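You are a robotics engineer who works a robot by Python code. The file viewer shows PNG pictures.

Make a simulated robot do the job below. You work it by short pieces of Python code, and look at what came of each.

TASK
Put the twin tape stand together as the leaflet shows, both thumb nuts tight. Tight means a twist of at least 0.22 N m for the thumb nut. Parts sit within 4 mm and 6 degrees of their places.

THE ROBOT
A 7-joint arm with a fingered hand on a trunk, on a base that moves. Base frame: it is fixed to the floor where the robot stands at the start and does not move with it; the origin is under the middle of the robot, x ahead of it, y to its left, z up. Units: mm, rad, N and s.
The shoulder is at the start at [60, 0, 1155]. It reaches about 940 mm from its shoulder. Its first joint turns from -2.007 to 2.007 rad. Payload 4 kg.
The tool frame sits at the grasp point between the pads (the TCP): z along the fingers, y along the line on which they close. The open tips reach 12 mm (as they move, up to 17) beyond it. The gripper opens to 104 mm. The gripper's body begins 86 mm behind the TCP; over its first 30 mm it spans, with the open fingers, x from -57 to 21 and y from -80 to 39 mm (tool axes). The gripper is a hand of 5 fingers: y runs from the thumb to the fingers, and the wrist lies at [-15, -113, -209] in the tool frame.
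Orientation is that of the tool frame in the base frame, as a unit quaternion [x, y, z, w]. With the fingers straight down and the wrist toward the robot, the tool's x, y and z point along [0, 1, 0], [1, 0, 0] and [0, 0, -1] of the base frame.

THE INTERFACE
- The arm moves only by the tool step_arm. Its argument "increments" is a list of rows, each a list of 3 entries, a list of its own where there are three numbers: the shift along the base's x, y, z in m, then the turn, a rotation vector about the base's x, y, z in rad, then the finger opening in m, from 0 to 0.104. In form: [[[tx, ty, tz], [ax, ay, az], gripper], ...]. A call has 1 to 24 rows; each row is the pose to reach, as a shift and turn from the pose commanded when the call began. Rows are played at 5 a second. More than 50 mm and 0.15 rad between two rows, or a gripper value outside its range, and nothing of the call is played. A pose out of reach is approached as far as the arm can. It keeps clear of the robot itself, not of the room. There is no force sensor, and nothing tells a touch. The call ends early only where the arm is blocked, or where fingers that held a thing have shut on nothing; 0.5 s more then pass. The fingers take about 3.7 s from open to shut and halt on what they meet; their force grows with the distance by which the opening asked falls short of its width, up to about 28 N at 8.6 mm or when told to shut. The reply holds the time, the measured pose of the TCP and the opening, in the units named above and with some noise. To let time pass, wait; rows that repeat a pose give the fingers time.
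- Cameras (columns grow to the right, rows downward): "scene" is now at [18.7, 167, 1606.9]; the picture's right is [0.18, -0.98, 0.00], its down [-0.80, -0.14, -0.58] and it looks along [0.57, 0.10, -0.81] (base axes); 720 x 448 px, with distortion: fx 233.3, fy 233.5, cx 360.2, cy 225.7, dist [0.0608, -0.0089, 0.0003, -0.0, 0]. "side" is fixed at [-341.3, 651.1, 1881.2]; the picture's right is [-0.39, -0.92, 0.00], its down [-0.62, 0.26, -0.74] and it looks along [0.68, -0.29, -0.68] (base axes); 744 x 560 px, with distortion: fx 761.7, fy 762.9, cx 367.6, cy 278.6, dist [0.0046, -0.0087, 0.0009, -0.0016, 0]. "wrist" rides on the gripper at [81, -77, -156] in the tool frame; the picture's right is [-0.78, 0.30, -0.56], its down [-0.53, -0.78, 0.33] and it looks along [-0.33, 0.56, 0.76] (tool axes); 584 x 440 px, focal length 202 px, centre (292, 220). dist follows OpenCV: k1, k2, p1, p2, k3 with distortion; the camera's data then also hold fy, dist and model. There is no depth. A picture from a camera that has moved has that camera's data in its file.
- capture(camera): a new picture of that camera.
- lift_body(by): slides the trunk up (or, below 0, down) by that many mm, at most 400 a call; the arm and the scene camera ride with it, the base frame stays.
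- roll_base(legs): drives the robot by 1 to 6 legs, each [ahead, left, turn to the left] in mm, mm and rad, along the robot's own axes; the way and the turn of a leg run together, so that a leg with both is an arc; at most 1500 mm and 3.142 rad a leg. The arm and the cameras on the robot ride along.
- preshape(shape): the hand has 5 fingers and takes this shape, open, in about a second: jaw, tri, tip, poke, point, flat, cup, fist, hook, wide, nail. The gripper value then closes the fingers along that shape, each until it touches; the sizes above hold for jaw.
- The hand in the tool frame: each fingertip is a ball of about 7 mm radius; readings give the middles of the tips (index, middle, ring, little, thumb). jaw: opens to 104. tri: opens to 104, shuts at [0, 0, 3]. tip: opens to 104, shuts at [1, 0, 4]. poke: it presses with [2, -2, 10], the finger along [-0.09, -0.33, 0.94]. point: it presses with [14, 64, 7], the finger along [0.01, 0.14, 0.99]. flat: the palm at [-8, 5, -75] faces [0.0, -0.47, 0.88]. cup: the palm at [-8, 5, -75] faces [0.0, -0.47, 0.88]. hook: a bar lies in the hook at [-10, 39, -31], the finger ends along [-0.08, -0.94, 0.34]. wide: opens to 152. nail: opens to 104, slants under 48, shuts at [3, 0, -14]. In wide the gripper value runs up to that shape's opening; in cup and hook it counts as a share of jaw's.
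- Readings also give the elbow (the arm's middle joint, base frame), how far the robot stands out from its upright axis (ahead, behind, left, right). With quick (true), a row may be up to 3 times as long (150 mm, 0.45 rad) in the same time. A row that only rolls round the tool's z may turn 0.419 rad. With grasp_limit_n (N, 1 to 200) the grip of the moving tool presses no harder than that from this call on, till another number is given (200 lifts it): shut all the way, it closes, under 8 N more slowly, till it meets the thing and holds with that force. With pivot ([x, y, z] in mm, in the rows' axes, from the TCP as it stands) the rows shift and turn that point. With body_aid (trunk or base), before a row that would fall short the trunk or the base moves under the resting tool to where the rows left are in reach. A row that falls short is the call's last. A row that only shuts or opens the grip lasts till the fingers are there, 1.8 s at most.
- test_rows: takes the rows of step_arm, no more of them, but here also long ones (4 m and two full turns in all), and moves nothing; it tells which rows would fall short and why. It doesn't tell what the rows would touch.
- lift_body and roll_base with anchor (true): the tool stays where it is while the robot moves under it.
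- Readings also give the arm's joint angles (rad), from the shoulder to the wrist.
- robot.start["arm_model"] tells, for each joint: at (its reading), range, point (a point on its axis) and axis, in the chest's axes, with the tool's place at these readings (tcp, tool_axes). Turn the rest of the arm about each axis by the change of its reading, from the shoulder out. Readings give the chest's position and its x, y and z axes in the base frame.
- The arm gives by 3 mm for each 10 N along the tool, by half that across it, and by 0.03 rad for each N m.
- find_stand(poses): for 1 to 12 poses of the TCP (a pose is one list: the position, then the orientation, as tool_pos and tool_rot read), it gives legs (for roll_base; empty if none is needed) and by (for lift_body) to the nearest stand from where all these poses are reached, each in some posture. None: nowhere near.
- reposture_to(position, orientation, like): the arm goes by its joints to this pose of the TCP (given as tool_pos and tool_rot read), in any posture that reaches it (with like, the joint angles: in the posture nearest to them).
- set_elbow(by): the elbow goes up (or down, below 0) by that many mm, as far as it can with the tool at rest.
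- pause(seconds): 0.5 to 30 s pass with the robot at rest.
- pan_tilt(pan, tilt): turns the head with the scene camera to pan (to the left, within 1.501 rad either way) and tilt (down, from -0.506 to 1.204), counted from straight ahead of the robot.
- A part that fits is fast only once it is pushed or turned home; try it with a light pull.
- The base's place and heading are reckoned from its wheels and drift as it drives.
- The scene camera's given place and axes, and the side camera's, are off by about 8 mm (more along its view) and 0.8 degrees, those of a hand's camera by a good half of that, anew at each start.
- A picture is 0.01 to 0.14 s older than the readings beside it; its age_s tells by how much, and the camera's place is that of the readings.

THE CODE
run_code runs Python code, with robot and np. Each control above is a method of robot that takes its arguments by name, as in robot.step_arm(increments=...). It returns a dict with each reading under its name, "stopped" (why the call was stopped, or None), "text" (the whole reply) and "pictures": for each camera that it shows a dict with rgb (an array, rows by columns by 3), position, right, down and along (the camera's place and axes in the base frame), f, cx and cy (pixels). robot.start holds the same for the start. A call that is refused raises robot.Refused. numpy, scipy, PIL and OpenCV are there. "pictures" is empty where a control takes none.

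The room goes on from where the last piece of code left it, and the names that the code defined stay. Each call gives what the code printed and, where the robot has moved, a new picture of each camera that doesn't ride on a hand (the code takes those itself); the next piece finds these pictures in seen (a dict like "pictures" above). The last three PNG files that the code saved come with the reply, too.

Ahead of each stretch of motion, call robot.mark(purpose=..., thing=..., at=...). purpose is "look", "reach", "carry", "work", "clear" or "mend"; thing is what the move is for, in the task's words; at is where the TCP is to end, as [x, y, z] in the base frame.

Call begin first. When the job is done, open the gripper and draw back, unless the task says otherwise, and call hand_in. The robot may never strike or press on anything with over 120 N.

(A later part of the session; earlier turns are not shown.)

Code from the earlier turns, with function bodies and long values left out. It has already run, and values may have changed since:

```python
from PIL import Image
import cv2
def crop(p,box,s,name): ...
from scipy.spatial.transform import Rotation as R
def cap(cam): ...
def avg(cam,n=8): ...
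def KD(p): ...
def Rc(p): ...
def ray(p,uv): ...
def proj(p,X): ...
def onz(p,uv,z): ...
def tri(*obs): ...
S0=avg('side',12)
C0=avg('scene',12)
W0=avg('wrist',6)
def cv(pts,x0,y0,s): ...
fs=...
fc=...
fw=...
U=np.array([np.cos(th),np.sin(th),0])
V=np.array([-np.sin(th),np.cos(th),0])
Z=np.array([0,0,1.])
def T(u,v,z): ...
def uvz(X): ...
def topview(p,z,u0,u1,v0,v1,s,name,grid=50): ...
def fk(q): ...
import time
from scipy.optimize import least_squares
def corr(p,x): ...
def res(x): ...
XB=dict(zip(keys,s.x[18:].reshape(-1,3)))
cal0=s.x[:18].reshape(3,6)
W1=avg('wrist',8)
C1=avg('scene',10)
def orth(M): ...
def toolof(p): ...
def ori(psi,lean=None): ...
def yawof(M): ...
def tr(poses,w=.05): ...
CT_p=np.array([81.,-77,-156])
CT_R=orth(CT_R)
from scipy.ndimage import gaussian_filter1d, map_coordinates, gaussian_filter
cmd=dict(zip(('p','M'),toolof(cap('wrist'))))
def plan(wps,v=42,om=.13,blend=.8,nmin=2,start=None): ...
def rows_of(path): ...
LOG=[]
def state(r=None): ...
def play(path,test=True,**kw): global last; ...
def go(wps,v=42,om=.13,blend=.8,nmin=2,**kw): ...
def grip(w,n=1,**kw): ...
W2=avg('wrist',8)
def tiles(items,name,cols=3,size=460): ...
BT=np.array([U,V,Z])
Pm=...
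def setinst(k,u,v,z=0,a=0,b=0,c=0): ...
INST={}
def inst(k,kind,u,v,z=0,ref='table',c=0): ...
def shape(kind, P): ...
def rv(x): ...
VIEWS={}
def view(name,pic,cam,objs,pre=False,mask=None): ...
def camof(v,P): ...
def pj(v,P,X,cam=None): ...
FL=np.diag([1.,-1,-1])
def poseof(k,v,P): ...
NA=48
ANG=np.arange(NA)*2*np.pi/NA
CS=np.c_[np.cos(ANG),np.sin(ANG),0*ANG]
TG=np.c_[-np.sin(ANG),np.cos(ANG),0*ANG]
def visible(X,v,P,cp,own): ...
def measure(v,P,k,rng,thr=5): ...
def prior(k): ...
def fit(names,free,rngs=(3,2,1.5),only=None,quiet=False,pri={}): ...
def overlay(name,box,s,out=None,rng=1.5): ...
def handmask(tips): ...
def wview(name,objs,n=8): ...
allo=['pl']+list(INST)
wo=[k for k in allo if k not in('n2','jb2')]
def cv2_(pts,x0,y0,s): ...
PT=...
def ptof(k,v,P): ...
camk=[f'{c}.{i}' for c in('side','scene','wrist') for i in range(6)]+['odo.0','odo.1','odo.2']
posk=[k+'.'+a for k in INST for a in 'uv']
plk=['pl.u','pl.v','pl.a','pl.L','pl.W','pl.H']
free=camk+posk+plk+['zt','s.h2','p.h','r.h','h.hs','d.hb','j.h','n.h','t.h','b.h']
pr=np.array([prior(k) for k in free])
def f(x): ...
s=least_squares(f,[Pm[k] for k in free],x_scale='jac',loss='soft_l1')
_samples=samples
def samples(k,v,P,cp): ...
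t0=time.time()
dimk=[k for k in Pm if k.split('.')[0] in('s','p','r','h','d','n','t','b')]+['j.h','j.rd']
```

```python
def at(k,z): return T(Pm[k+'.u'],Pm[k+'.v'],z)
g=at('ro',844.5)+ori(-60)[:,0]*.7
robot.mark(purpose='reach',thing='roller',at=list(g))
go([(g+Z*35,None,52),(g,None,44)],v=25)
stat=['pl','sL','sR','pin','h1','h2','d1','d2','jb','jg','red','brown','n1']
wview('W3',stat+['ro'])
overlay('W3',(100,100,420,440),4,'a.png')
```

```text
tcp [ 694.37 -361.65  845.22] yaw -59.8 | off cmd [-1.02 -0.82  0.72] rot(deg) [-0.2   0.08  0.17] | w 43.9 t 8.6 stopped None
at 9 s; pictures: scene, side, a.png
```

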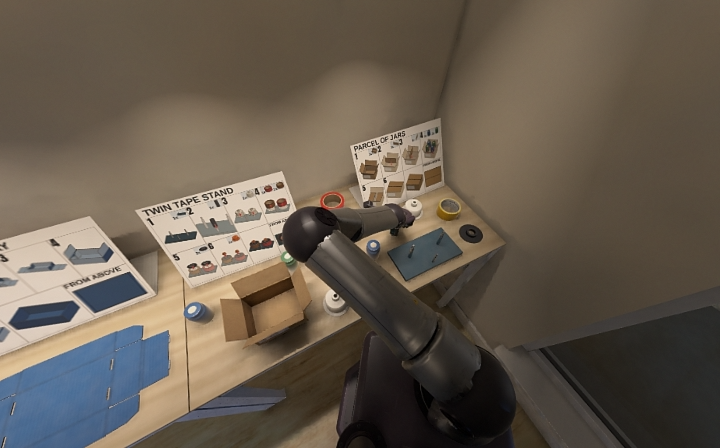

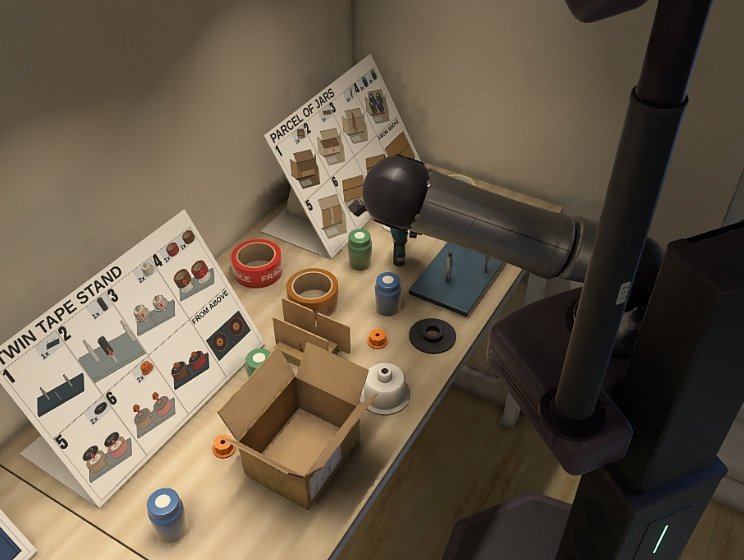

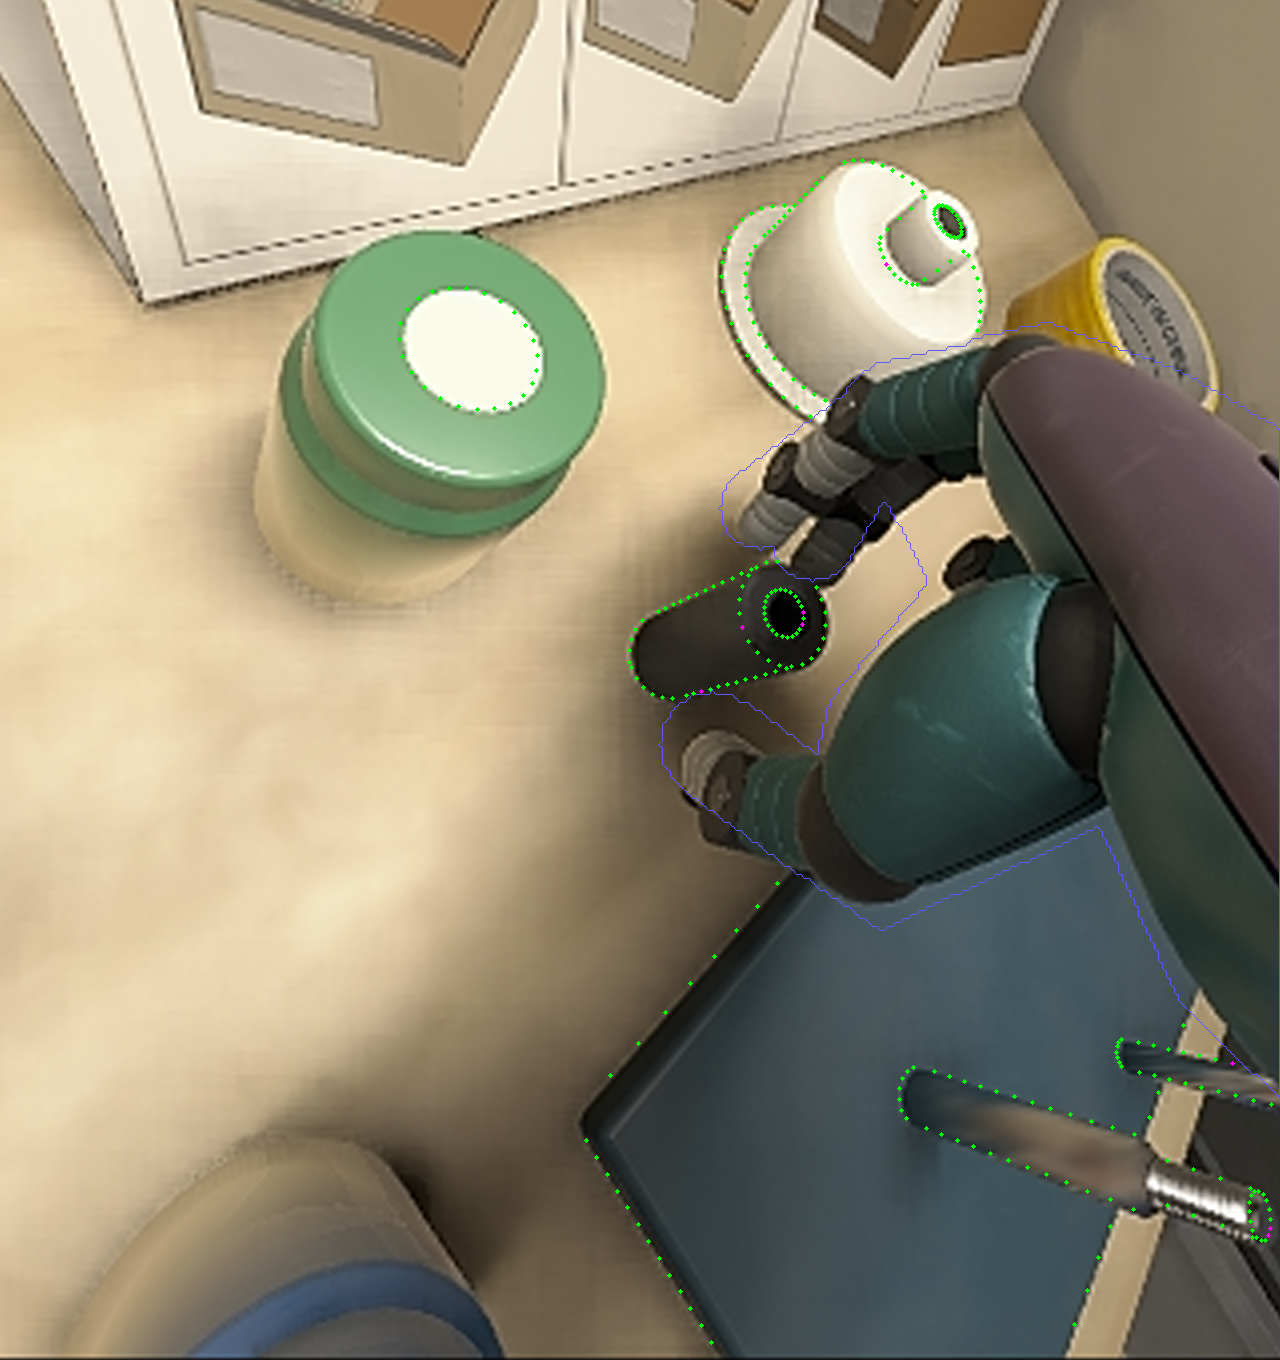

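```python
def tipsim(name,tips,box=(240,190,360,320),s=8,gam=.6):
    v=VIEWS[name];im=overlay(name,box,s);im=(255*(im/255.)**gam).astype(np.uint8);tp,tM=v['tool']
    for t in tips:
        X=tp+tM@np.array(t);a=(pj(v,Pm,X)[0]-box[:2])*s;c=camof(v,Pm);rr=7*201.5/((X-c[0])@c[1][2])*s
        cv2.circle(im,tuple(np.round(a).astype(int).tolist()),int(rr),(255,255,0),1)
    return im
def intool(k,name):
    v=VIEWS[name];o,M=poseof(k,v,Pm);tp,tM=v['tool'];return tM.T@(o-tp),tM.T@M
def hold(k,name):
    o,M=intool(k,name);INST[k+'H']=(INST[k][0],'tool');Q=FL@M;setinst(k+'H',*o,c=np.arctan2(Q[1,0],Q[0,0]));print('expected in tool',o)
i1=tipsim('W3',last['fingertips'])
hold('ro','W3')
grip(0,grasp_limit_n=12)
wview('W4',stat+['roH'])
fit(['W4'],['roH.'+a for a in 'uvzab'],only=['roH'],pri={'roH.z':(Pm['roH.z'],.5)})
Image.fromarray(np.hstack([i1,tipsim('W4',last['fingertips'])])).save('a.png')
```

```text
expected in tool [ 0.73 -0.3  44.82]
tcp [ 694.37 -361.45  845.07] yaw -59.8 | off cmd [-1.02 -0.62  0.57] rot(deg) [-0.17  0.08  0.18] | w 16.0 t 10.9 stopped None
[[9.6, 15.3, 3.8], [-7.7, 12.5, 3.8], [-24.0, -6.9, -60.2], [-36.2, -8.2, -66.8], [-0.2, -16.2, 3.5]]
n 43 cost/n 0.108 roH.u=-1.90±0.29 roH.v=-1.89±0.30 roH.z=44.77±0.49 roH.a=-2.00°±0.38 roH.b=-1.32°±0.41
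at 11 s; pictures: scene, side, a.png
```

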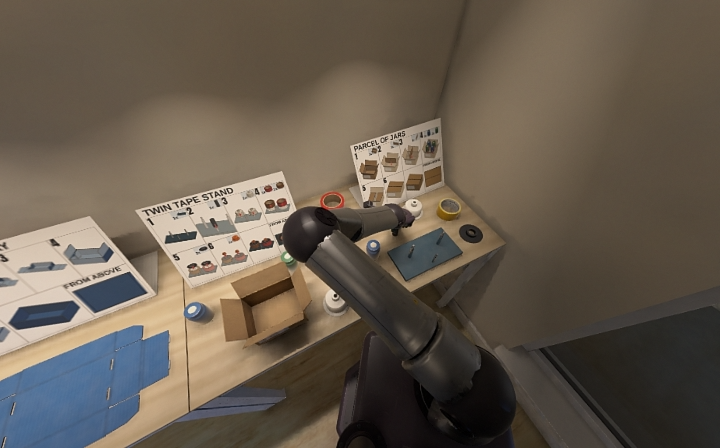

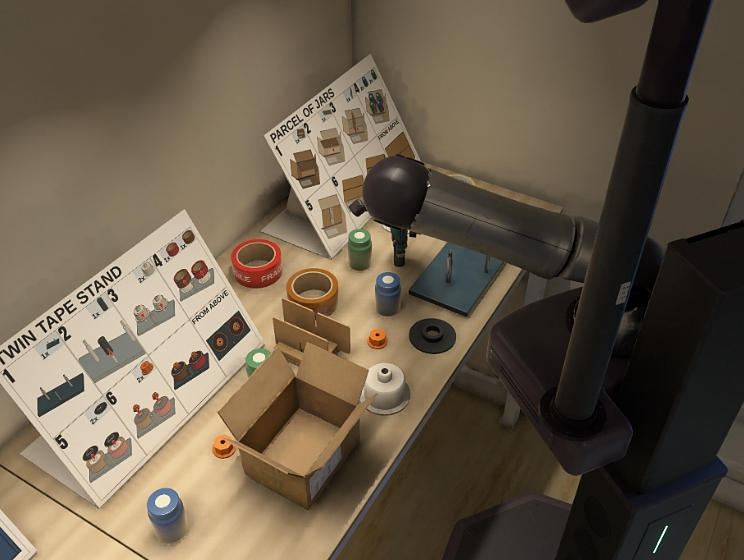

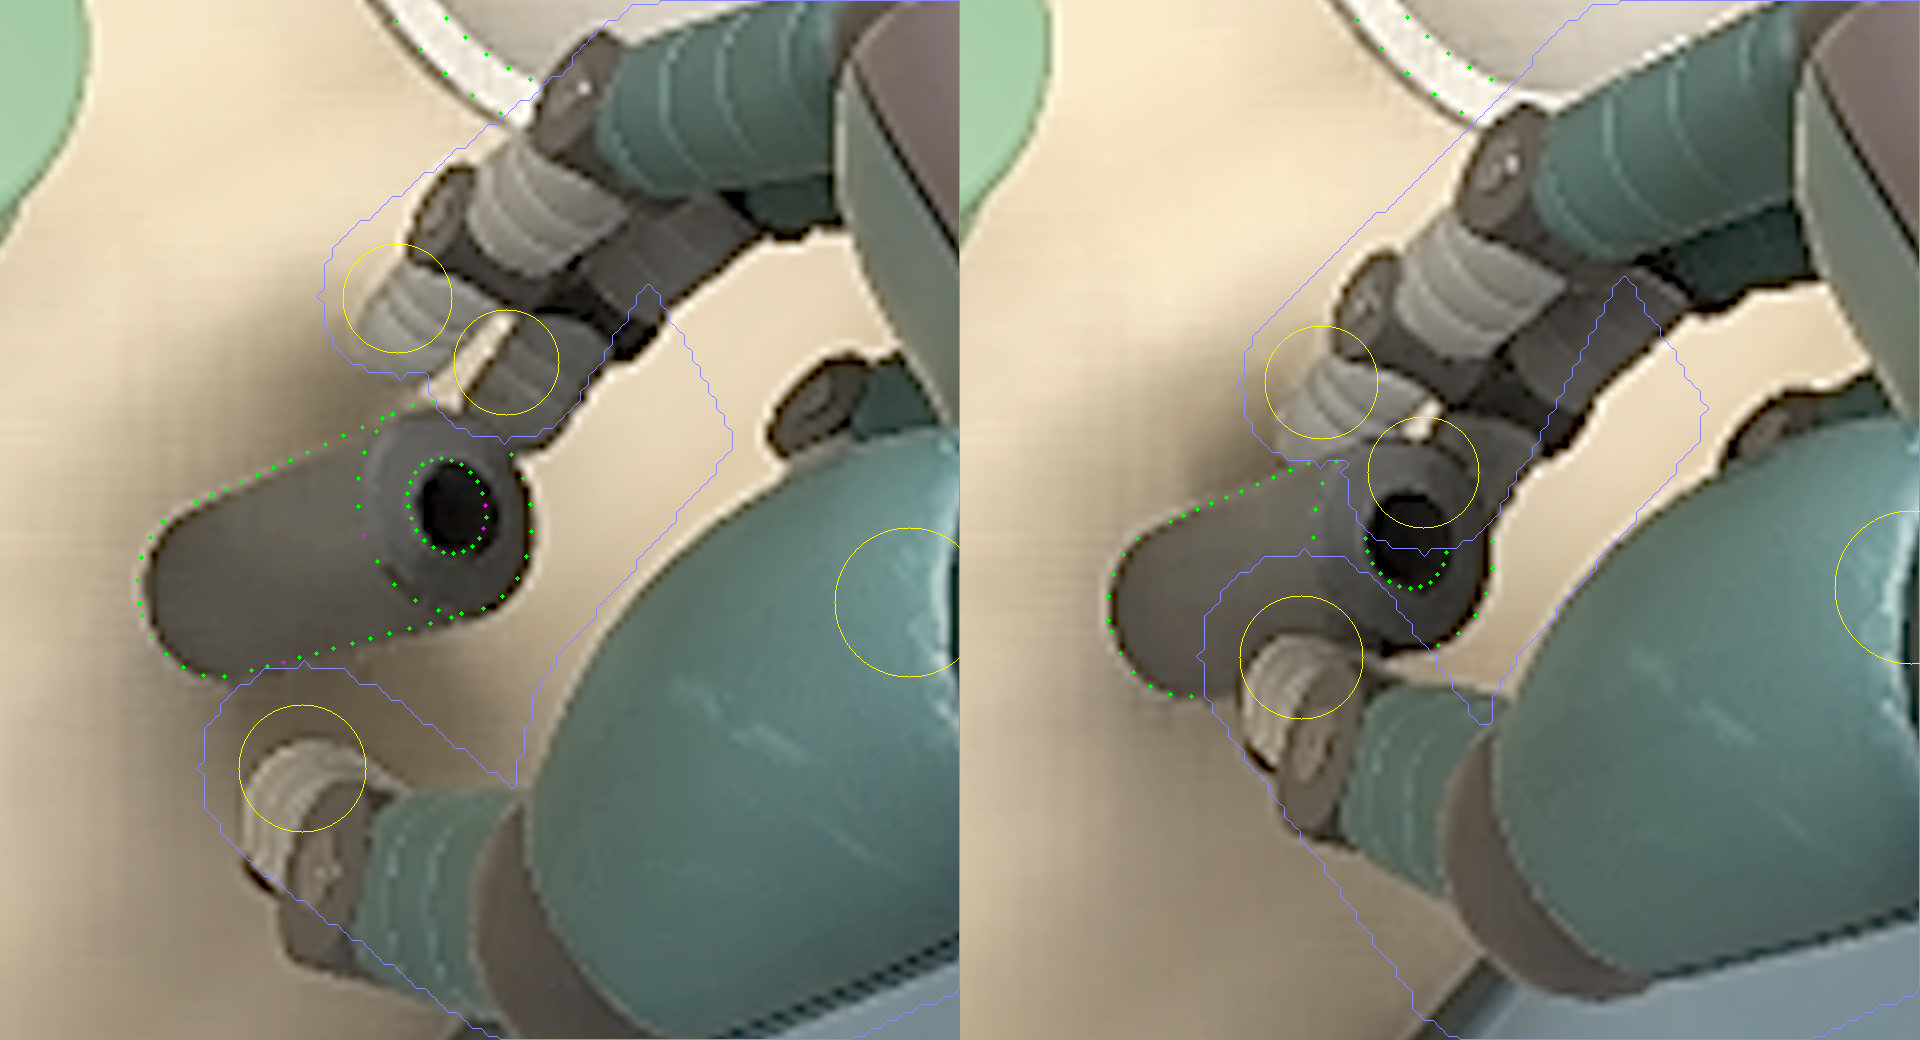

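```python
robot.mark(purpose='carry',thing='roller',at=list(at('pin',861)))
go([(cmd['p']+Z*125,),(at('pin',970),ori(-30)),(at('pin',938),)],blend=1.2)
print(last['joint angles'],last['fingertips'])
def handmask(tips):
    m=np.zeros((440,584),np.uint8)
    cv2.fillPoly(m,[np.int32(np.array([(825,445),(870,436),(950,465),(1060,530),(1210,675),(1401,655),(1401,1056),(1050,1056),(1040,930),(950,840),(900,735),(770,797),(722,760),(740,670),(800,595),(805,560)])/2.4)],1)
    v=dict(cam='wrist',pic=W0);cam=(CT_p,CT_R)
    for i,t in enumerate(tips):
        t=np.array(t,float);a=pj(v,Pm,t,cam)[0]+[.5,2];b=np.array((322,205) if i<4 else (308,304));e=(350,197) if i<4 else (320,300)
        cv2.line(m,tuple(np.round(a).astype(int).tolist()),tuple(b.tolist()),1,15 if i<4 else 19);cv2.line(m,tuple(b.tolist()),e,1,24)
        if i==4:cv2.line(m,tuple(np.round(a+[4,11]).astype(int).tolist()),tuple(b.tolist()),1,21)
    return m
wview('W5',stat+['roH'])
fit(['W5'],['roH.'+a for a in 'uvzab'],only=['roH'],pri={'roH.z':(Pm['roH.z'],.5)})
overlay('W5',(100,80,420,400),4,'a.png')
```

```text
tcp [ 513.92 -415.32  940.29] yaw -30.2 | off cmd [-0.72 -0.02  2.29] rot(deg) [-0.1   0.02 -0.18] | w 16.0 t 13.6 stopped None
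[-0.738, 0.805, -1.091, 2.288, -1.098, -0.812, 1.201] [[9.6, 15.3, 3.8], [-7.7, 12.5, 3.8], [-24.5, -4.6, -65.4], [-36.7, -5.7, -71.0], [-0.2, -16.2, 3.5]]
n 53 cost/n 0.163 roH.u=-1.61±0.31 roH.v=-2.03±0.32 roH.z=44.61±0.48 roH.a=-2.39°±0.35 roH.b=-0.93°±0.38
at 14 s; pictures: scene, side, a.png
```

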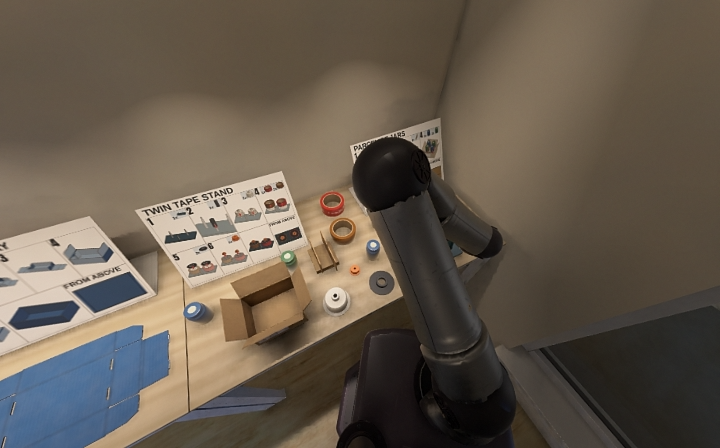

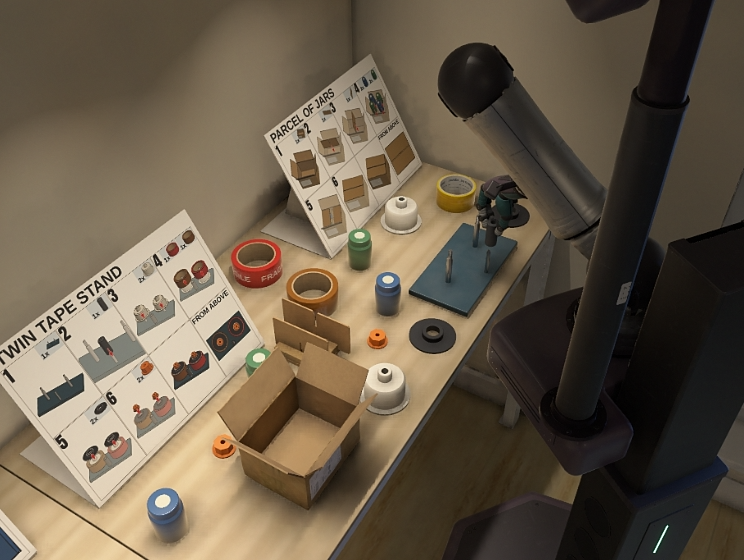

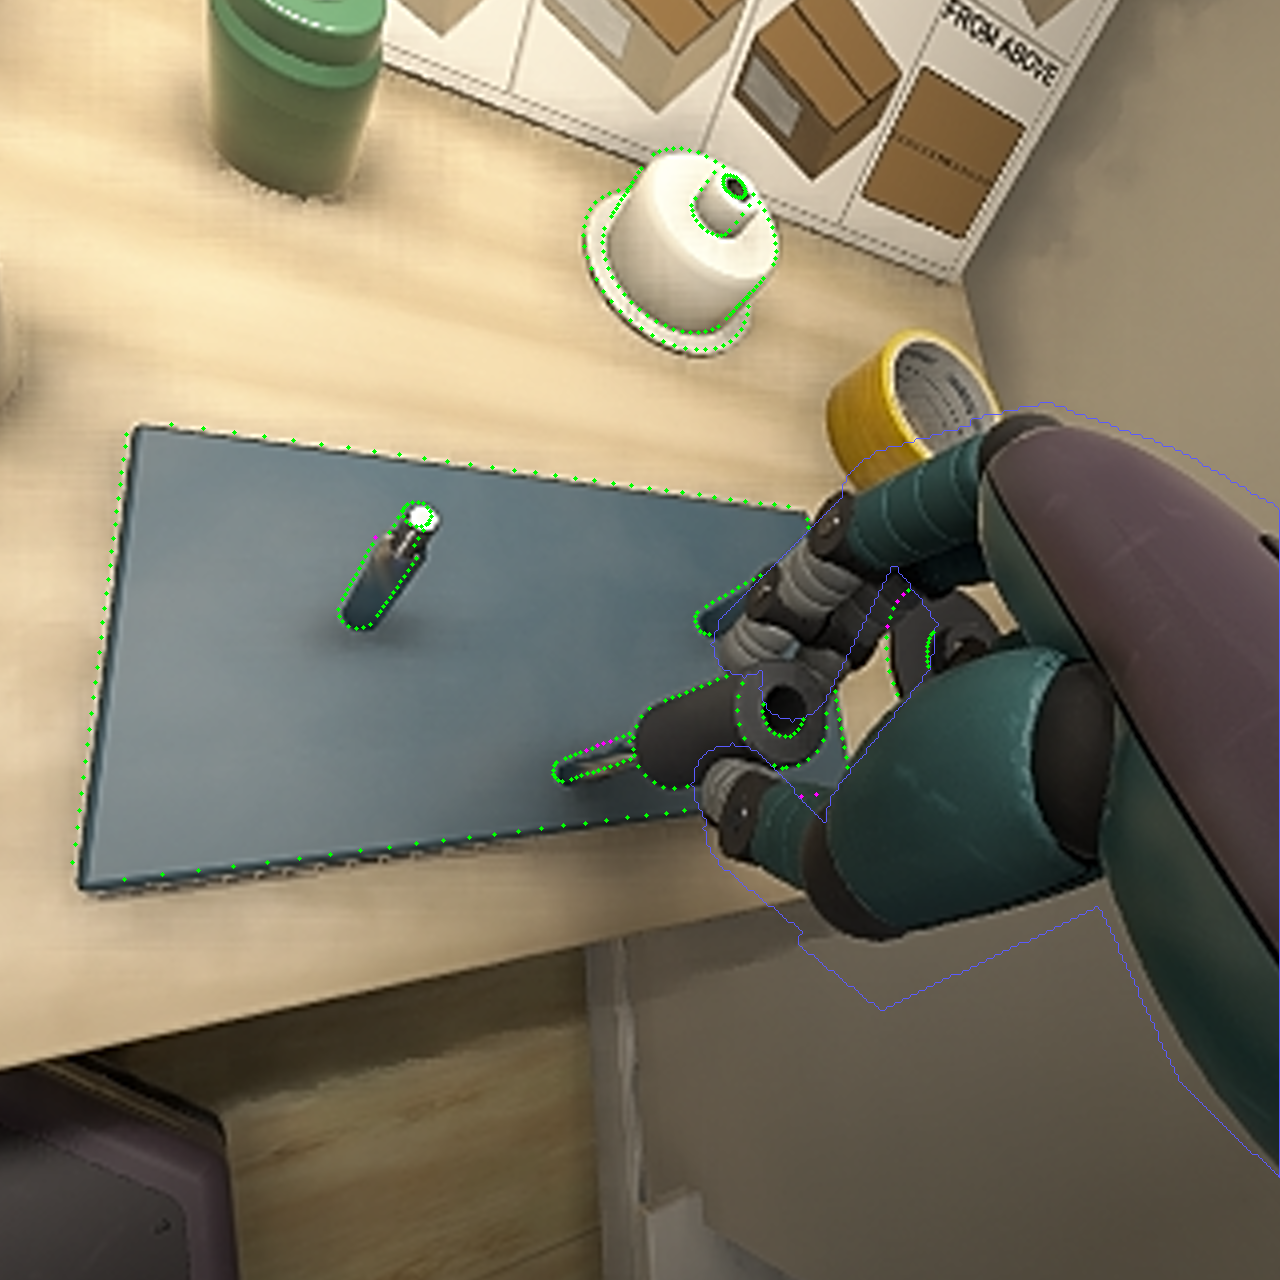

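```python
for (c,r),n in zip(LOG,['W2','W3','W4','W5']):
    p,M,_,_=fk(r['joint angles']);A=np.array(r['chest axes']).T
    print(n,'cmd',uvz(c['p']),'read-cmd',uvz(r['tool_pos']-c['p']),'cam-cmd',VIEWS[n]['tool'][0]-uvz(c['p']),'fk-cmd',uvz(A@p+r['chest position']-c['p']),r['chest position'])
VP=[.7,.7,.7,.001,.001,.001]
_prior=prior
def prior(k):
    a,_,b=k.partition('.')
    return (0,VP[int(b)]) if a in VIEWS else _prior(k)
def vk(ns): return [f'{n}.{i}' for n in ns for i in range(6)]
def showv(ns):
    for n in ns:print(n,np.array([Pm[k] for k in vk([n])])*[1,1,1,57.3,57.3,57.3])
ws=['W1','W2','W3','W4','W5']
t0=time.time()
fit(list(VIEWS),camk+posk+plk+['pl.B','zt','wf']+dimk+vk(ws),rngs=(2,1.2),only=allo);showv(ws);print(time.time()-t0)
overlay('W5',(100,80,420,400),4,'a.png')
```

```text
W2 cmd [ 690. -357.  925.] read-cmd [0.5  0.09 0.8 ] cam-cmd [ 0.27 -0.41  0.04] fk-cmd [0.31 1.74 2.03] [205.4, 4.3, 1156.6]
W3 cmd [ 695.39 -360.82  844.5 ] read-cmd [-0.04 -0.13  0.1 ] cam-cmd [-1.02 -0.82  0.72] fk-cmd [-0.36  1.4   2.69] [205.6, 4.3, 1156.6]
W4 cmd [ 695.39 -360.82  844.5 ] read-cmd [-0.09  0.15  0.  ] cam-cmd [-1.02 -0.62  0.57] fk-cmd [-0.14  1.43  2.79] [205.6, 4.3, 1156.6]
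W5 cmd [ 514.64 -415.3   938.  ] read-cmd [0.9  1.18 1.9 ] cam-cmd [-0.72 -0.02  2.29] fk-cmd [-0.61  0.54  3.29] [205.8, 1.2, 1155.4]
n 7204 cost/n 0.163 side.0=0.04±1.95 side.1=-1.51±1.90 side.2=-7.25±2.44 side.3=-0.16°±0.05 side.4=0.35°±0.06 side.5=-0.10°±0.06 scene.0=-0.08±1.26 scene.1=5.35±1.59 scene.2=-9.32±2.03 scene.3=-0.20°±0.06 scene.4=-0.05°±0.07 scene.5=-0.14°±0.07 wrist.0=0.11±1.27 wrist.1=0.40±0.94 wrist.2=2.08±1.71 wrist.3=-0.15°±0.05 wrist.4=0.02°±0.04 wrist.5=-0.02°±0.06 odo.0=3.20±0.34 odo.1=-0.97±0.44 odo.2=-0.12°±0.03 sL.u=571.01±0.65 sL.v=-349.56±0.65 sR.u=571.73±0.67 sR.v=-481.76±0.65 pin.u=515.22±0.66 pin.v=-415.98±0.66 ro.u=695.31±0.63 ro.v=-362.47±0.63 h1.u=540.11±0.81 h1.v=-34.58±0.82 h2.u=761.55±0.64 h2.v=-490.74±0.64 d1.u=532.21±0.70 d1.v=-207.45±0.71 d2.u=556.67±0.72 d2.v=-640.82±0.73 jb.u=646.89±0.67 jb.v=-230.55±0.68 jg.u=766.83±0.65 jg.v=-319.06±0.65 jb2.u=691.18±1.18 jb2.v=363.45±1.13 red.u=939.45±0.81 red.v=-184.53±0.79 brown.u=785.50±0.71 brown.v=-167.25±0.72 n1.u=617.57±0.73 n1.v=-140.50±0.72 n2.u=715.37±1.02 n2.v=205.77±0.98 pl.u=563.81±0.64 pl.v=-415.29±0.65 pl.a=0.22°±0.08 pl.L=129.55±0.18 pl.W=65.83±0.13 pl.H=14.50±0.29 pl.B=2.02±0.33 zt=800.60±2.08 wf=0.21±0.20 s.r=5.81±0.05 s.h1=66.01±3.00 s.r2=3.45±0.07 s.h2=83.97±0.21 p.r=3.73±0.07 p.h=62.02±0.38 r.r=11.79±0.06 r.h=54.96±0.26 r.ri=5.40±0.09 h.rf=46.91±0.11 h.hf=3.35±0.29 h.rb=37.13±0.08 h.hb=44.26±0.30 h.rs=10.54±0.13 h.hs=64.46±0.28 h.ri=6.02±0.08 d.r=46.04±0.10 d.h=3.12±0.30 d.rb=20.65±0.10 d.hb=15.09±0.26 d.ri=13.51±0.09 n.rf=20.52±0.19 n.hf=0.47±0.81 n.ro=16.10±0.12 n.h=18.45±0.29 n.ri=3.81±0.11 t.r=51.68±0.17 t.h=47.20±0.42 t.ri=37.65±0.10 t.rc=41.50±0.09 b.r=51.76±0.09 b.h=47.33±0.28 j.h=77.78±0.25 j.rd=11.11±0.04
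W1 [-0.04  0.92 -0.5   0.01  0.01  0.08]
W2 [ 0.45  0.76  0.4   0.04 -0.02 -0.06]
W3 [-0.19  0.38  0.52  0.02 -0.01  0.03]
W4 [-0.18  0.42  0.44  0.01  0.01  0.03]
W5 [-0.82 -0.01 -0.44 -0.03  0.03  0.07]
41.519909381866455
at 14 s; pictures: a.png
```

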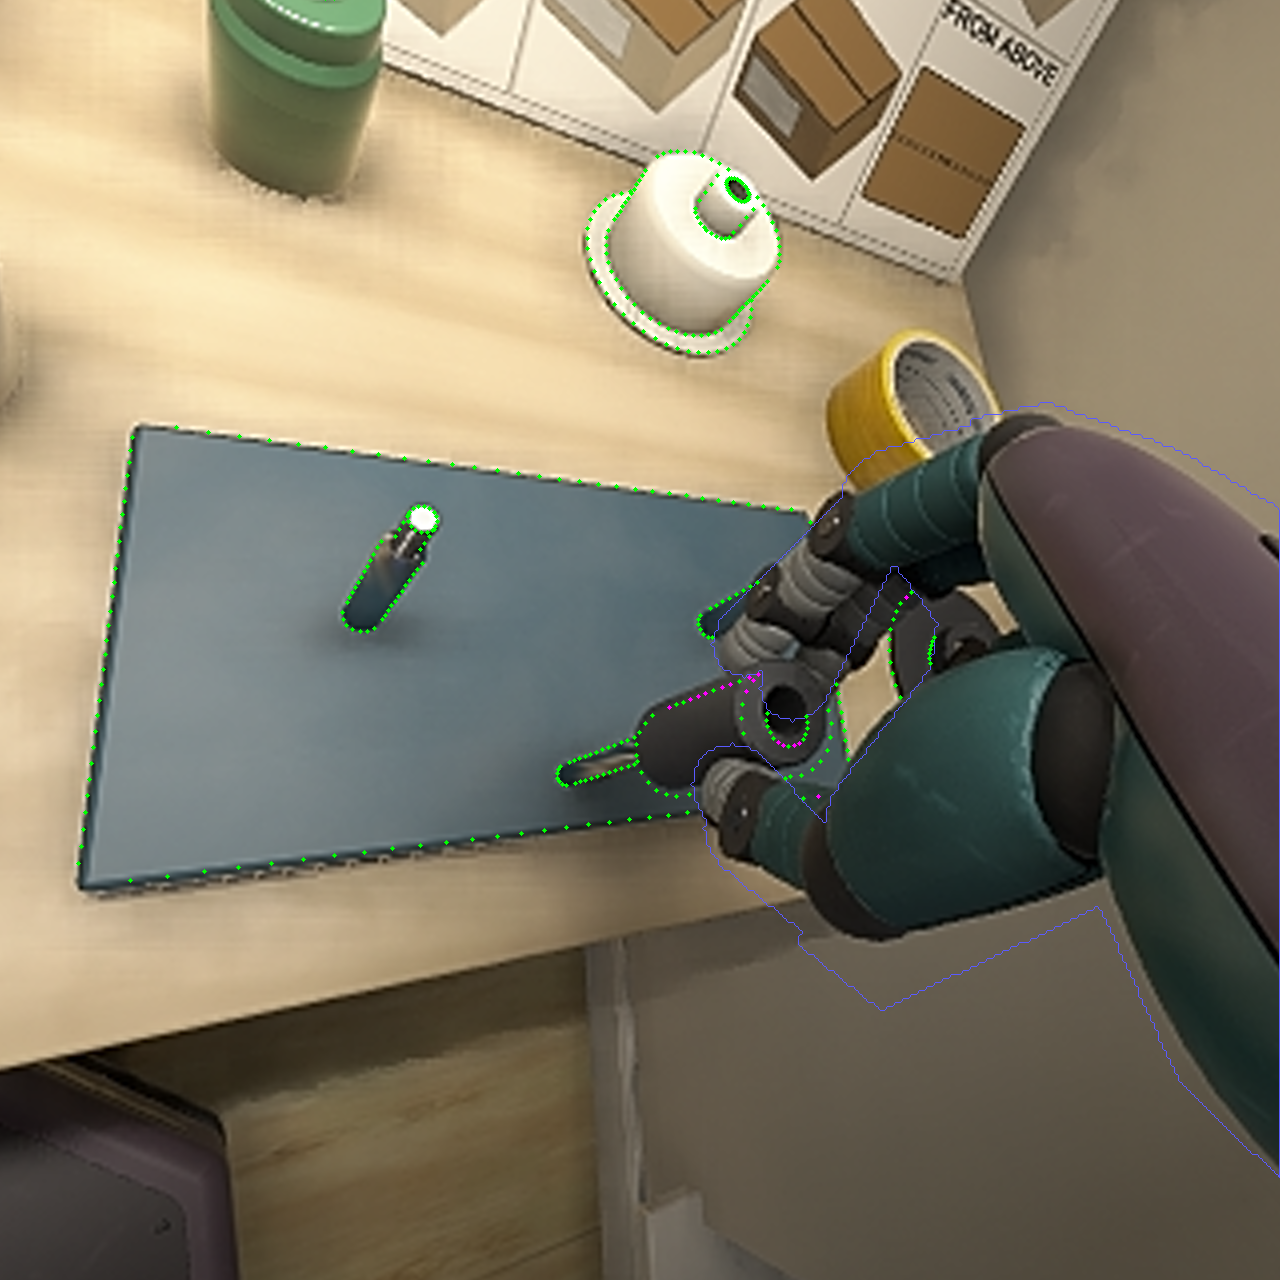

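```python
def toolpose(v,P):
    v=VIEWS[v.get('tv',v['name'])];p,Rm=camof(v,P);c=np.array([P[f'wrist.{i}'] for i in range(6)])
    tM=Rm.T@rv(c[3:])@CT_R;return p-tM@(CT_p+CT_R.T@c[:3]),tM
def poseof(k,v,P):
    if k=='pl':return np.array([P['pl.u'],P['pl.v'],P['zt']]),rv([0,0,P['pl.a']])
    kind,ref=INST[k];o=np.array([P[k+'.u'],P[k+'.v'],P[k+'.z']]);M=rv([P[k+'.a'],P[k+'.b'],0]);Cz=rv([0,0,P[k+'.c']])
    if ref=='tool':
        tp,tM=toolpose(v,P);return tp+tM@o,tM@M@FL@Cz
    return o+[0,0,P['zt']+(P['pl.H'] if ref=='plate' else 0)],M@Cz
def intool(k,name):
    v=VIEWS[name];o,M=poseof(k,v,Pm);tp,tM=toolpose(v,Pm);return tM.T@(o-tp),tM.T@M
def sview(name,objs,tv=None,cam='side'):
    v=view(name,avg(cam,8),cam,objs)
    if tv:v['tv']=tv
    return v
def rel(k,tgt,name):
    v=VIEWS[name];o,M=poseof(k,v,Pm);t=poseof(tgt,v,Pm)[0]
    print(k,'bottom',o,'target-bottom',t-o,'lean(deg,u,v)',np.degrees(M[:2,2]),'true tcp',toolpose(v,Pm)[0]);return t-o,M[:,2],o
z0=intool('ro','W4')[0][2];print(z0)
Pm['roH.u']+=1.5;Pm['roH.v']+=1.7
fit(['W5'],['roH.'+a for a in 'uvzab'],only=['roH'],pri={'roH.z':(z0,.3)});rel('roH','pin','W5')
sview('S5',['pl','sL','sR','pin','roH','jb','jg','h2','d1','n1'],'W5')
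a=overlay('S5',(465,210,515,280),14);b=overlay('W5',(230,225,320,295),14)
Image.fromarray(np.hstack([(255*(a/255.)**.6).astype(np.uint8),b])).save('a.png')
```

```text
43.88761100137702
n 53 cost/n 0.147 roH.u=-0.67±0.28 roH.v=-0.38±0.29 roH.z=43.85±0.30 roH.a=-2.51°±0.34 roH.b=-1.19°±0.35
roH bottom [ 513.31 -414.82  896.3 ] target-bottom [  1.9   -1.16 -81.2 ] lean(deg,u,v) [-1.54  2.39] true tcp [ 514.   -414.36  940.15]
at 14 s; pictures: a.png
```

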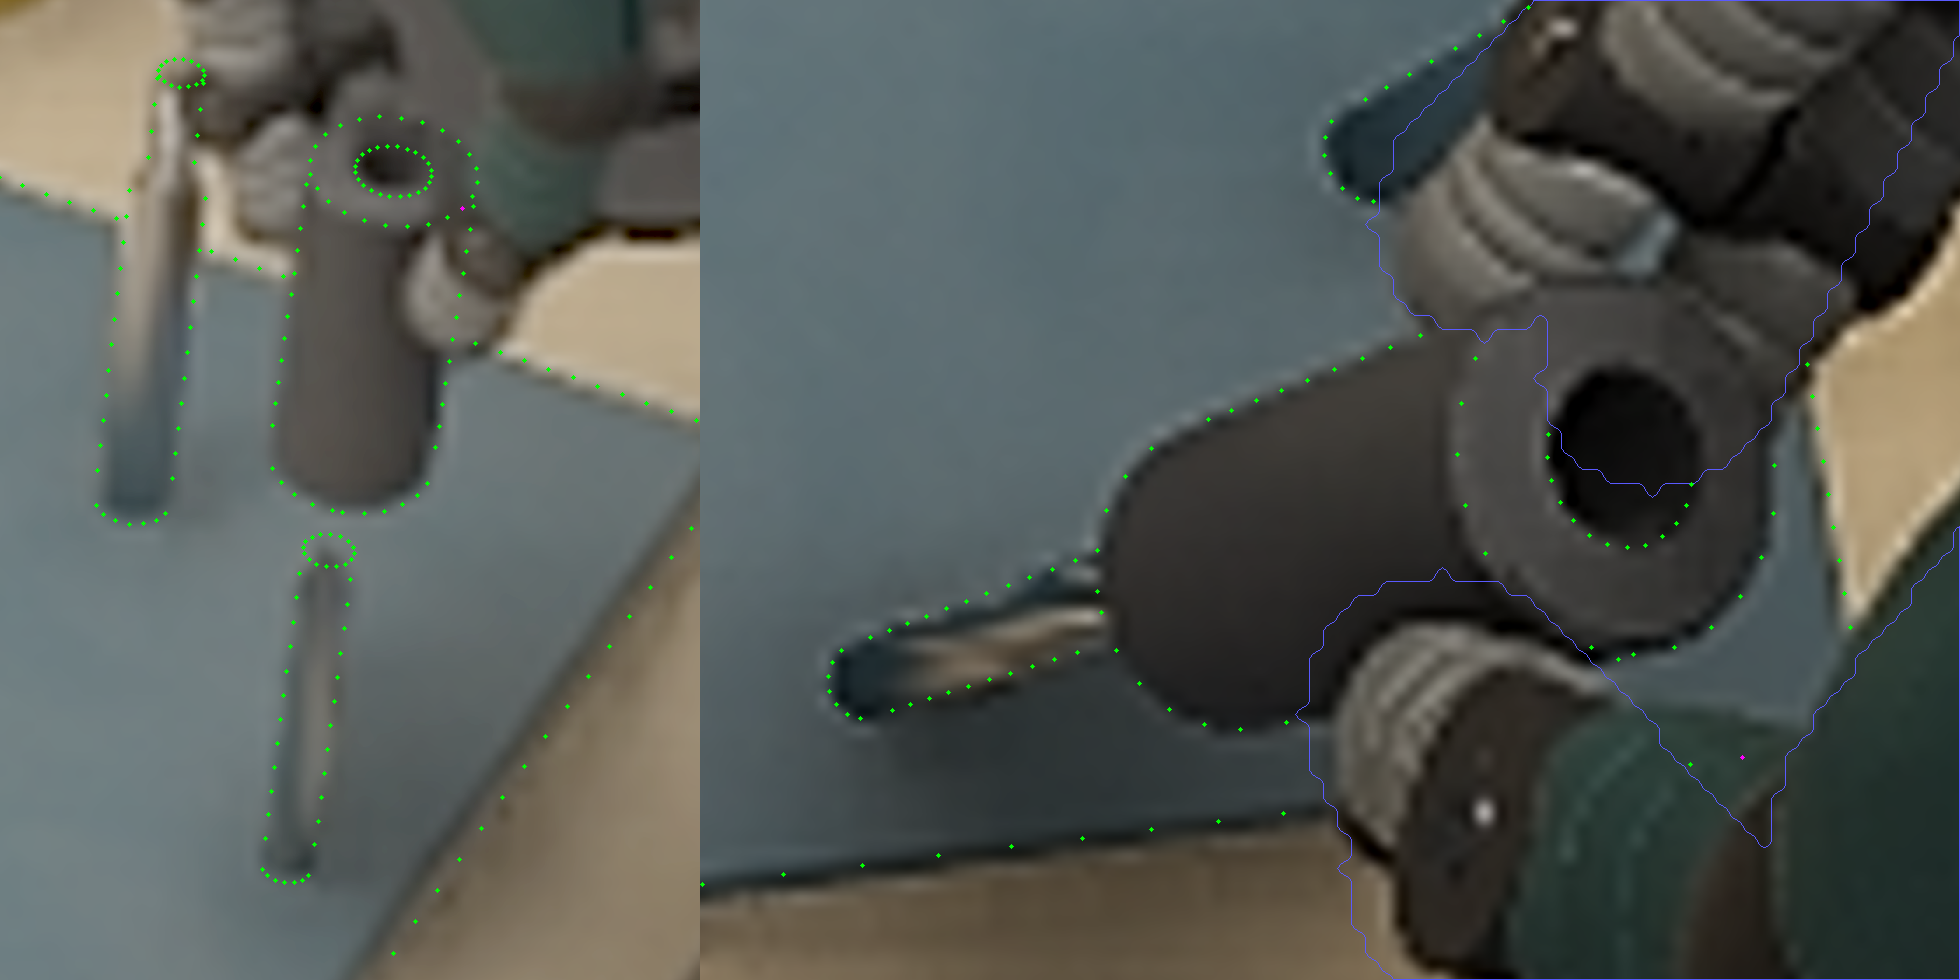

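```python
def aligned(k,tgt,name,zb,gain=1.):
    d,ax,o=rel(k,tgt,name);tp=toolpose(VIEWS[name],Pm)[0]
    Q=rv(np.cross(ax,Z)*gain);new=np.array([o[0]+d[0],o[1]+d[1],zb])+Q@(tp-o)
    return cmd['p']+BT.T@(new-tp),BT.T@Q@BT@cmd['M']
def locate(name,objs,held=None,zs=.3,rngs=(3,2,1.2)):
    wview(name,objs+([held] if held else []))
    fit([name],vk([name]),only=objs,quiet=True,rngs=rngs);showv([name])
    if held:fit([name],[held+'.'+a for a in 'uvzab'],only=[held],pri={held+'.z':(Pm[held+'.z'],zs)},rngs=rngs)
fit(['W5','S5'],['roH.'+a for a in 'uvzab'],only=['roH'],pri={'roH.z':(z0,.3)},rngs=(1.2,1))
p,M=aligned('roH','pin','W5',880)
go([(p,M)],v=12,om=.04)
locate('W6',stat,'roH');rel('roH','pin','W6')
sview('S6',['pl','sL','sR','pin','roH'],'W6')
a=overlay('S6',(465,210,515,280),14);b=overlay('W6',(230,225,320,295),14)
Image.fromarray(np.hstack([(255*(a/255.)**.6).astype(np.uint8),b])).save('a.png')
```

```text
n 132 cost/n 0.153 roH.u=-0.67±0.26 roH.v=-0.39±0.27 roH.z=43.65±0.28 roH.a=-2.42°±0.31 roH.b=-1.39°±0.32
roH bottom [ 513.31 -414.82  896.5 ] target-bottom [  1.91  -1.17 -81.39] lean(deg,u,v) [-1.36  2.51] true tcp [ 514.   -414.36  940.15]
tcp [ 515.15 -420.27  924.18] yaw -30.0 | off cmd [-2.44 -1.89  2.73] rot(deg) [-0.26 -0.02  0.  ] | w 16.0 t 14.7 stopped None
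W6 [-2.63 -1.09 -0.33  0.06 -0.   -0.04]
n 53 cost/n 0.145 roH.u=-0.68±0.30 roH.v=-0.37±0.40 roH.z=43.62±0.30 roH.a=-2.60°±0.44 roH.b=-1.36°±0.37
roH bottom [ 514.5  -416.47  879.79] target-bottom [  0.72   0.49 -64.68] lean(deg,u,v) [-0.2   0.21] true tcp [ 516.2  -417.8   923.36]
at 15 s; pictures: scene, side, a.png
```

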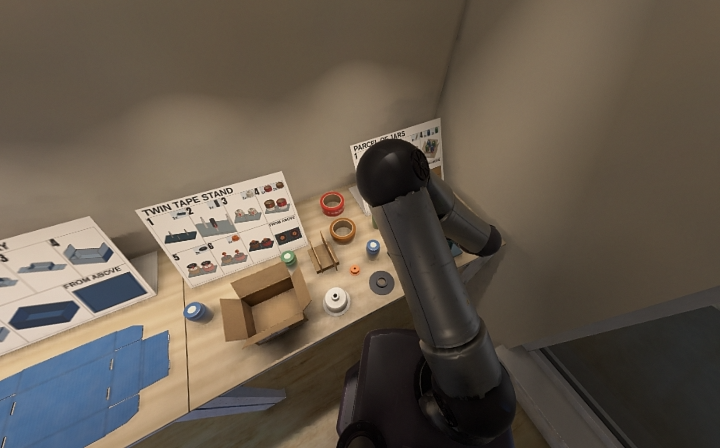

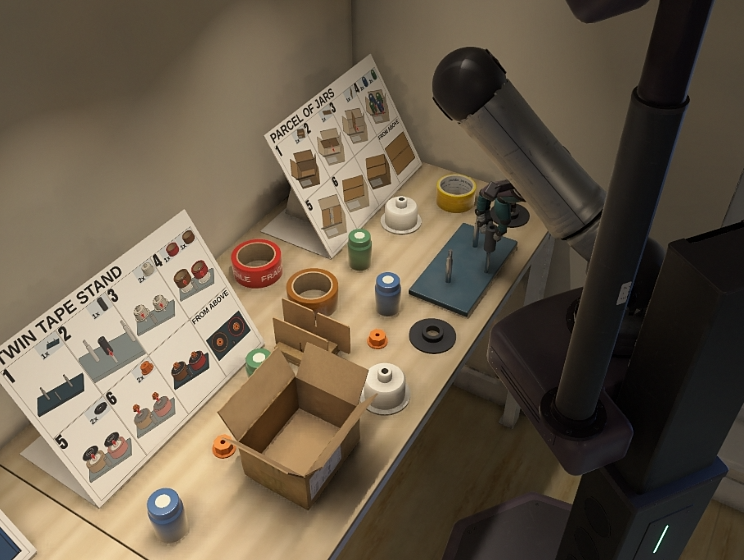

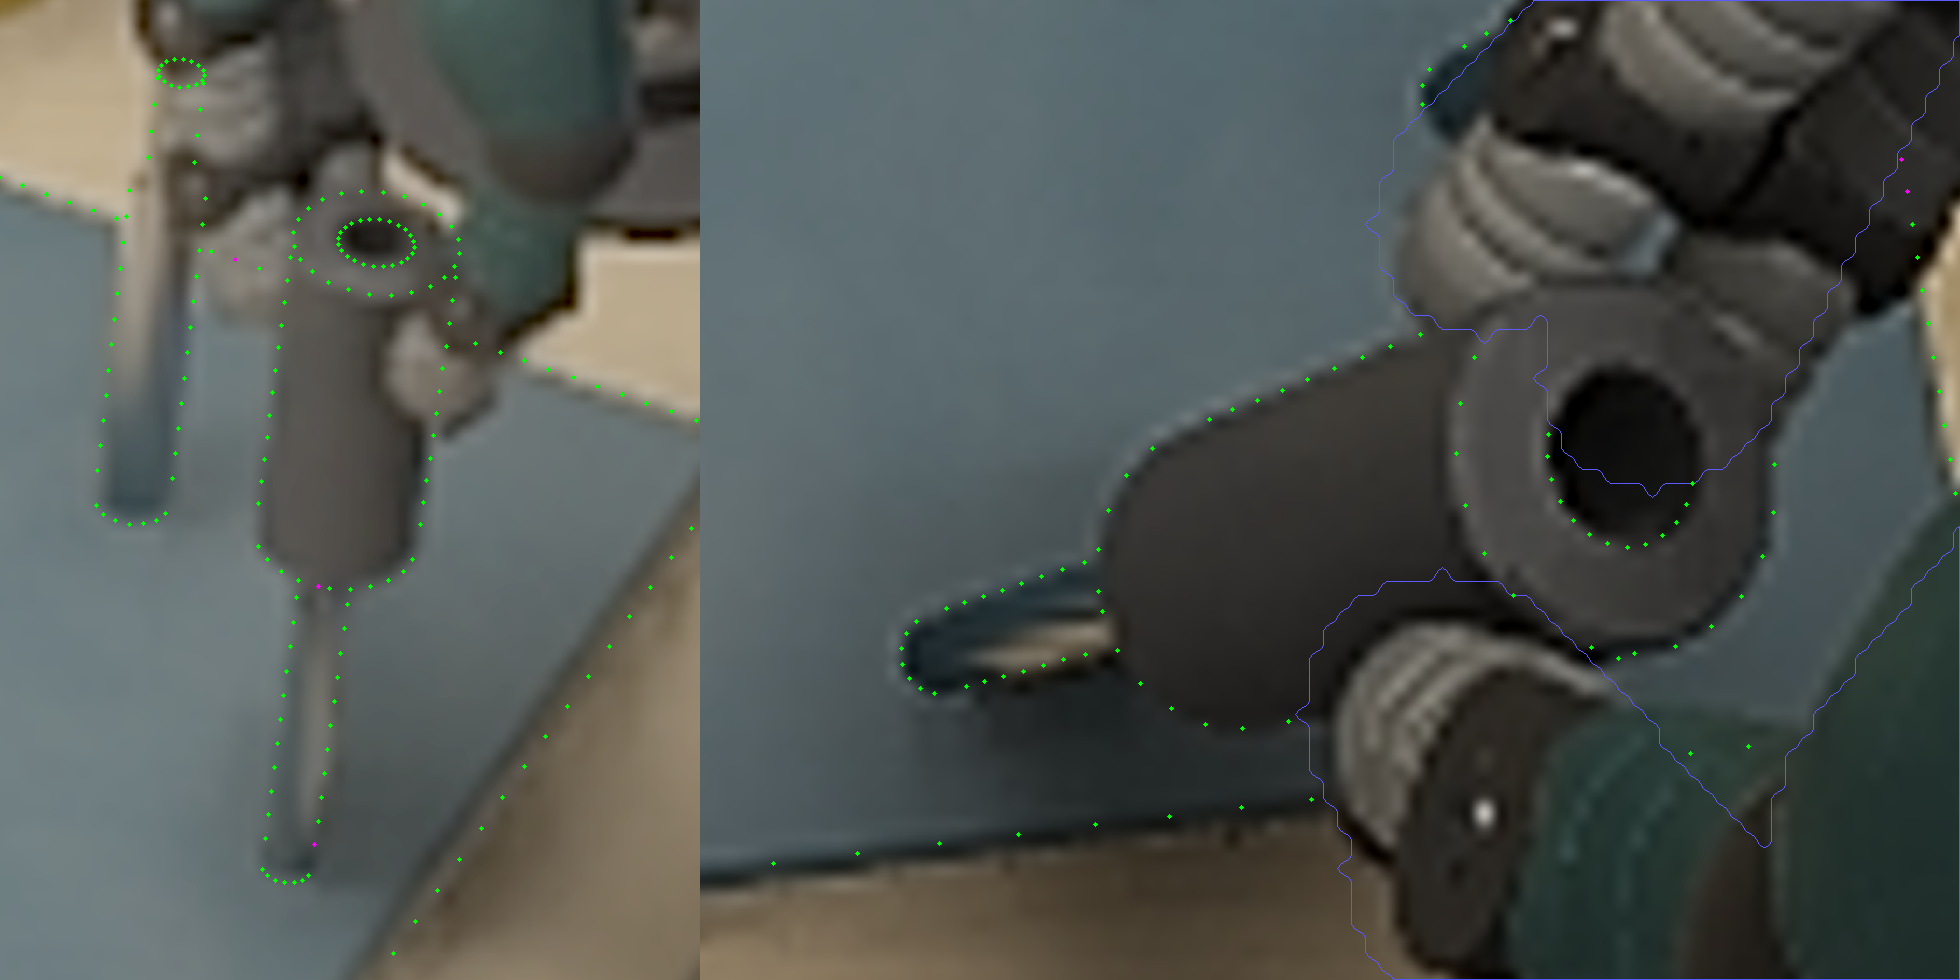

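```python
VP[:]=[1.3,1.3,1.3,.0012,.0012,.0012]
def state(r=None):
    p=np.array(r['tool_pos']);M=R.from_quat(r['tool_rot']).as_matrix()
    print('tcp',uvz(p),'yaw %.1f'%yawof(M),'| off cmd',uvz(p-cmd['p']),'rot',uvz(np.degrees(R.from_matrix(M@cmd['M'].T).as_rotvec())),'| w',r['width'],'t',r['t'],r['stopped'],'q',r['joint angles'])
state(last)
p=cmd['p']+T(.7,.5,0)
go([(p-Z*1.5,),(p-Z*12,)],v=5,blend=0)
locate('W7',stat,'roH',zs=2);rel('roH','pin','W7')
overlay('W7',(230,225,320,295),12,'a.png')
```

```text
tcp [ 516.7  -417.45  924.6 ] yaw -30.0 | off cmd [-0.89  0.94  3.15] rot [-0.24  0.05 -0.03] | w 16.0 t 14.7 None q [-0.686, 0.859, -1.049, 2.243, -1.124, -0.833, 1.246]
tcp [ 518.16 -415.79  911.7 ] yaw -30.0 | off cmd [-0.13  2.09  2.25] rot [-0.35  0.03 -0.03] | w 16.0 t 15.9 None q [-0.672, 0.894, -1.019, 2.239, -1.073, -0.845, 1.216]
W7 [-1.02  0.19 -0.29  0.03 -0.04  0.06]
n 51 cost/n 0.099 roH.u=-0.42±0.49 roH.v=-0.68±0.65 roH.z=42.82±1.35 roH.a=-2.40°±0.40 roH.b=-1.08°±0.48
roH bottom [ 515.53 -415.06  868.97] target-bottom [ -0.32  -0.93 -53.86] lean(deg,u,v) [-0.16 -0.1 ] true tcp [ 517.36 -416.71  911.73]
at 16 s; pictures: scene, side, a.png
```

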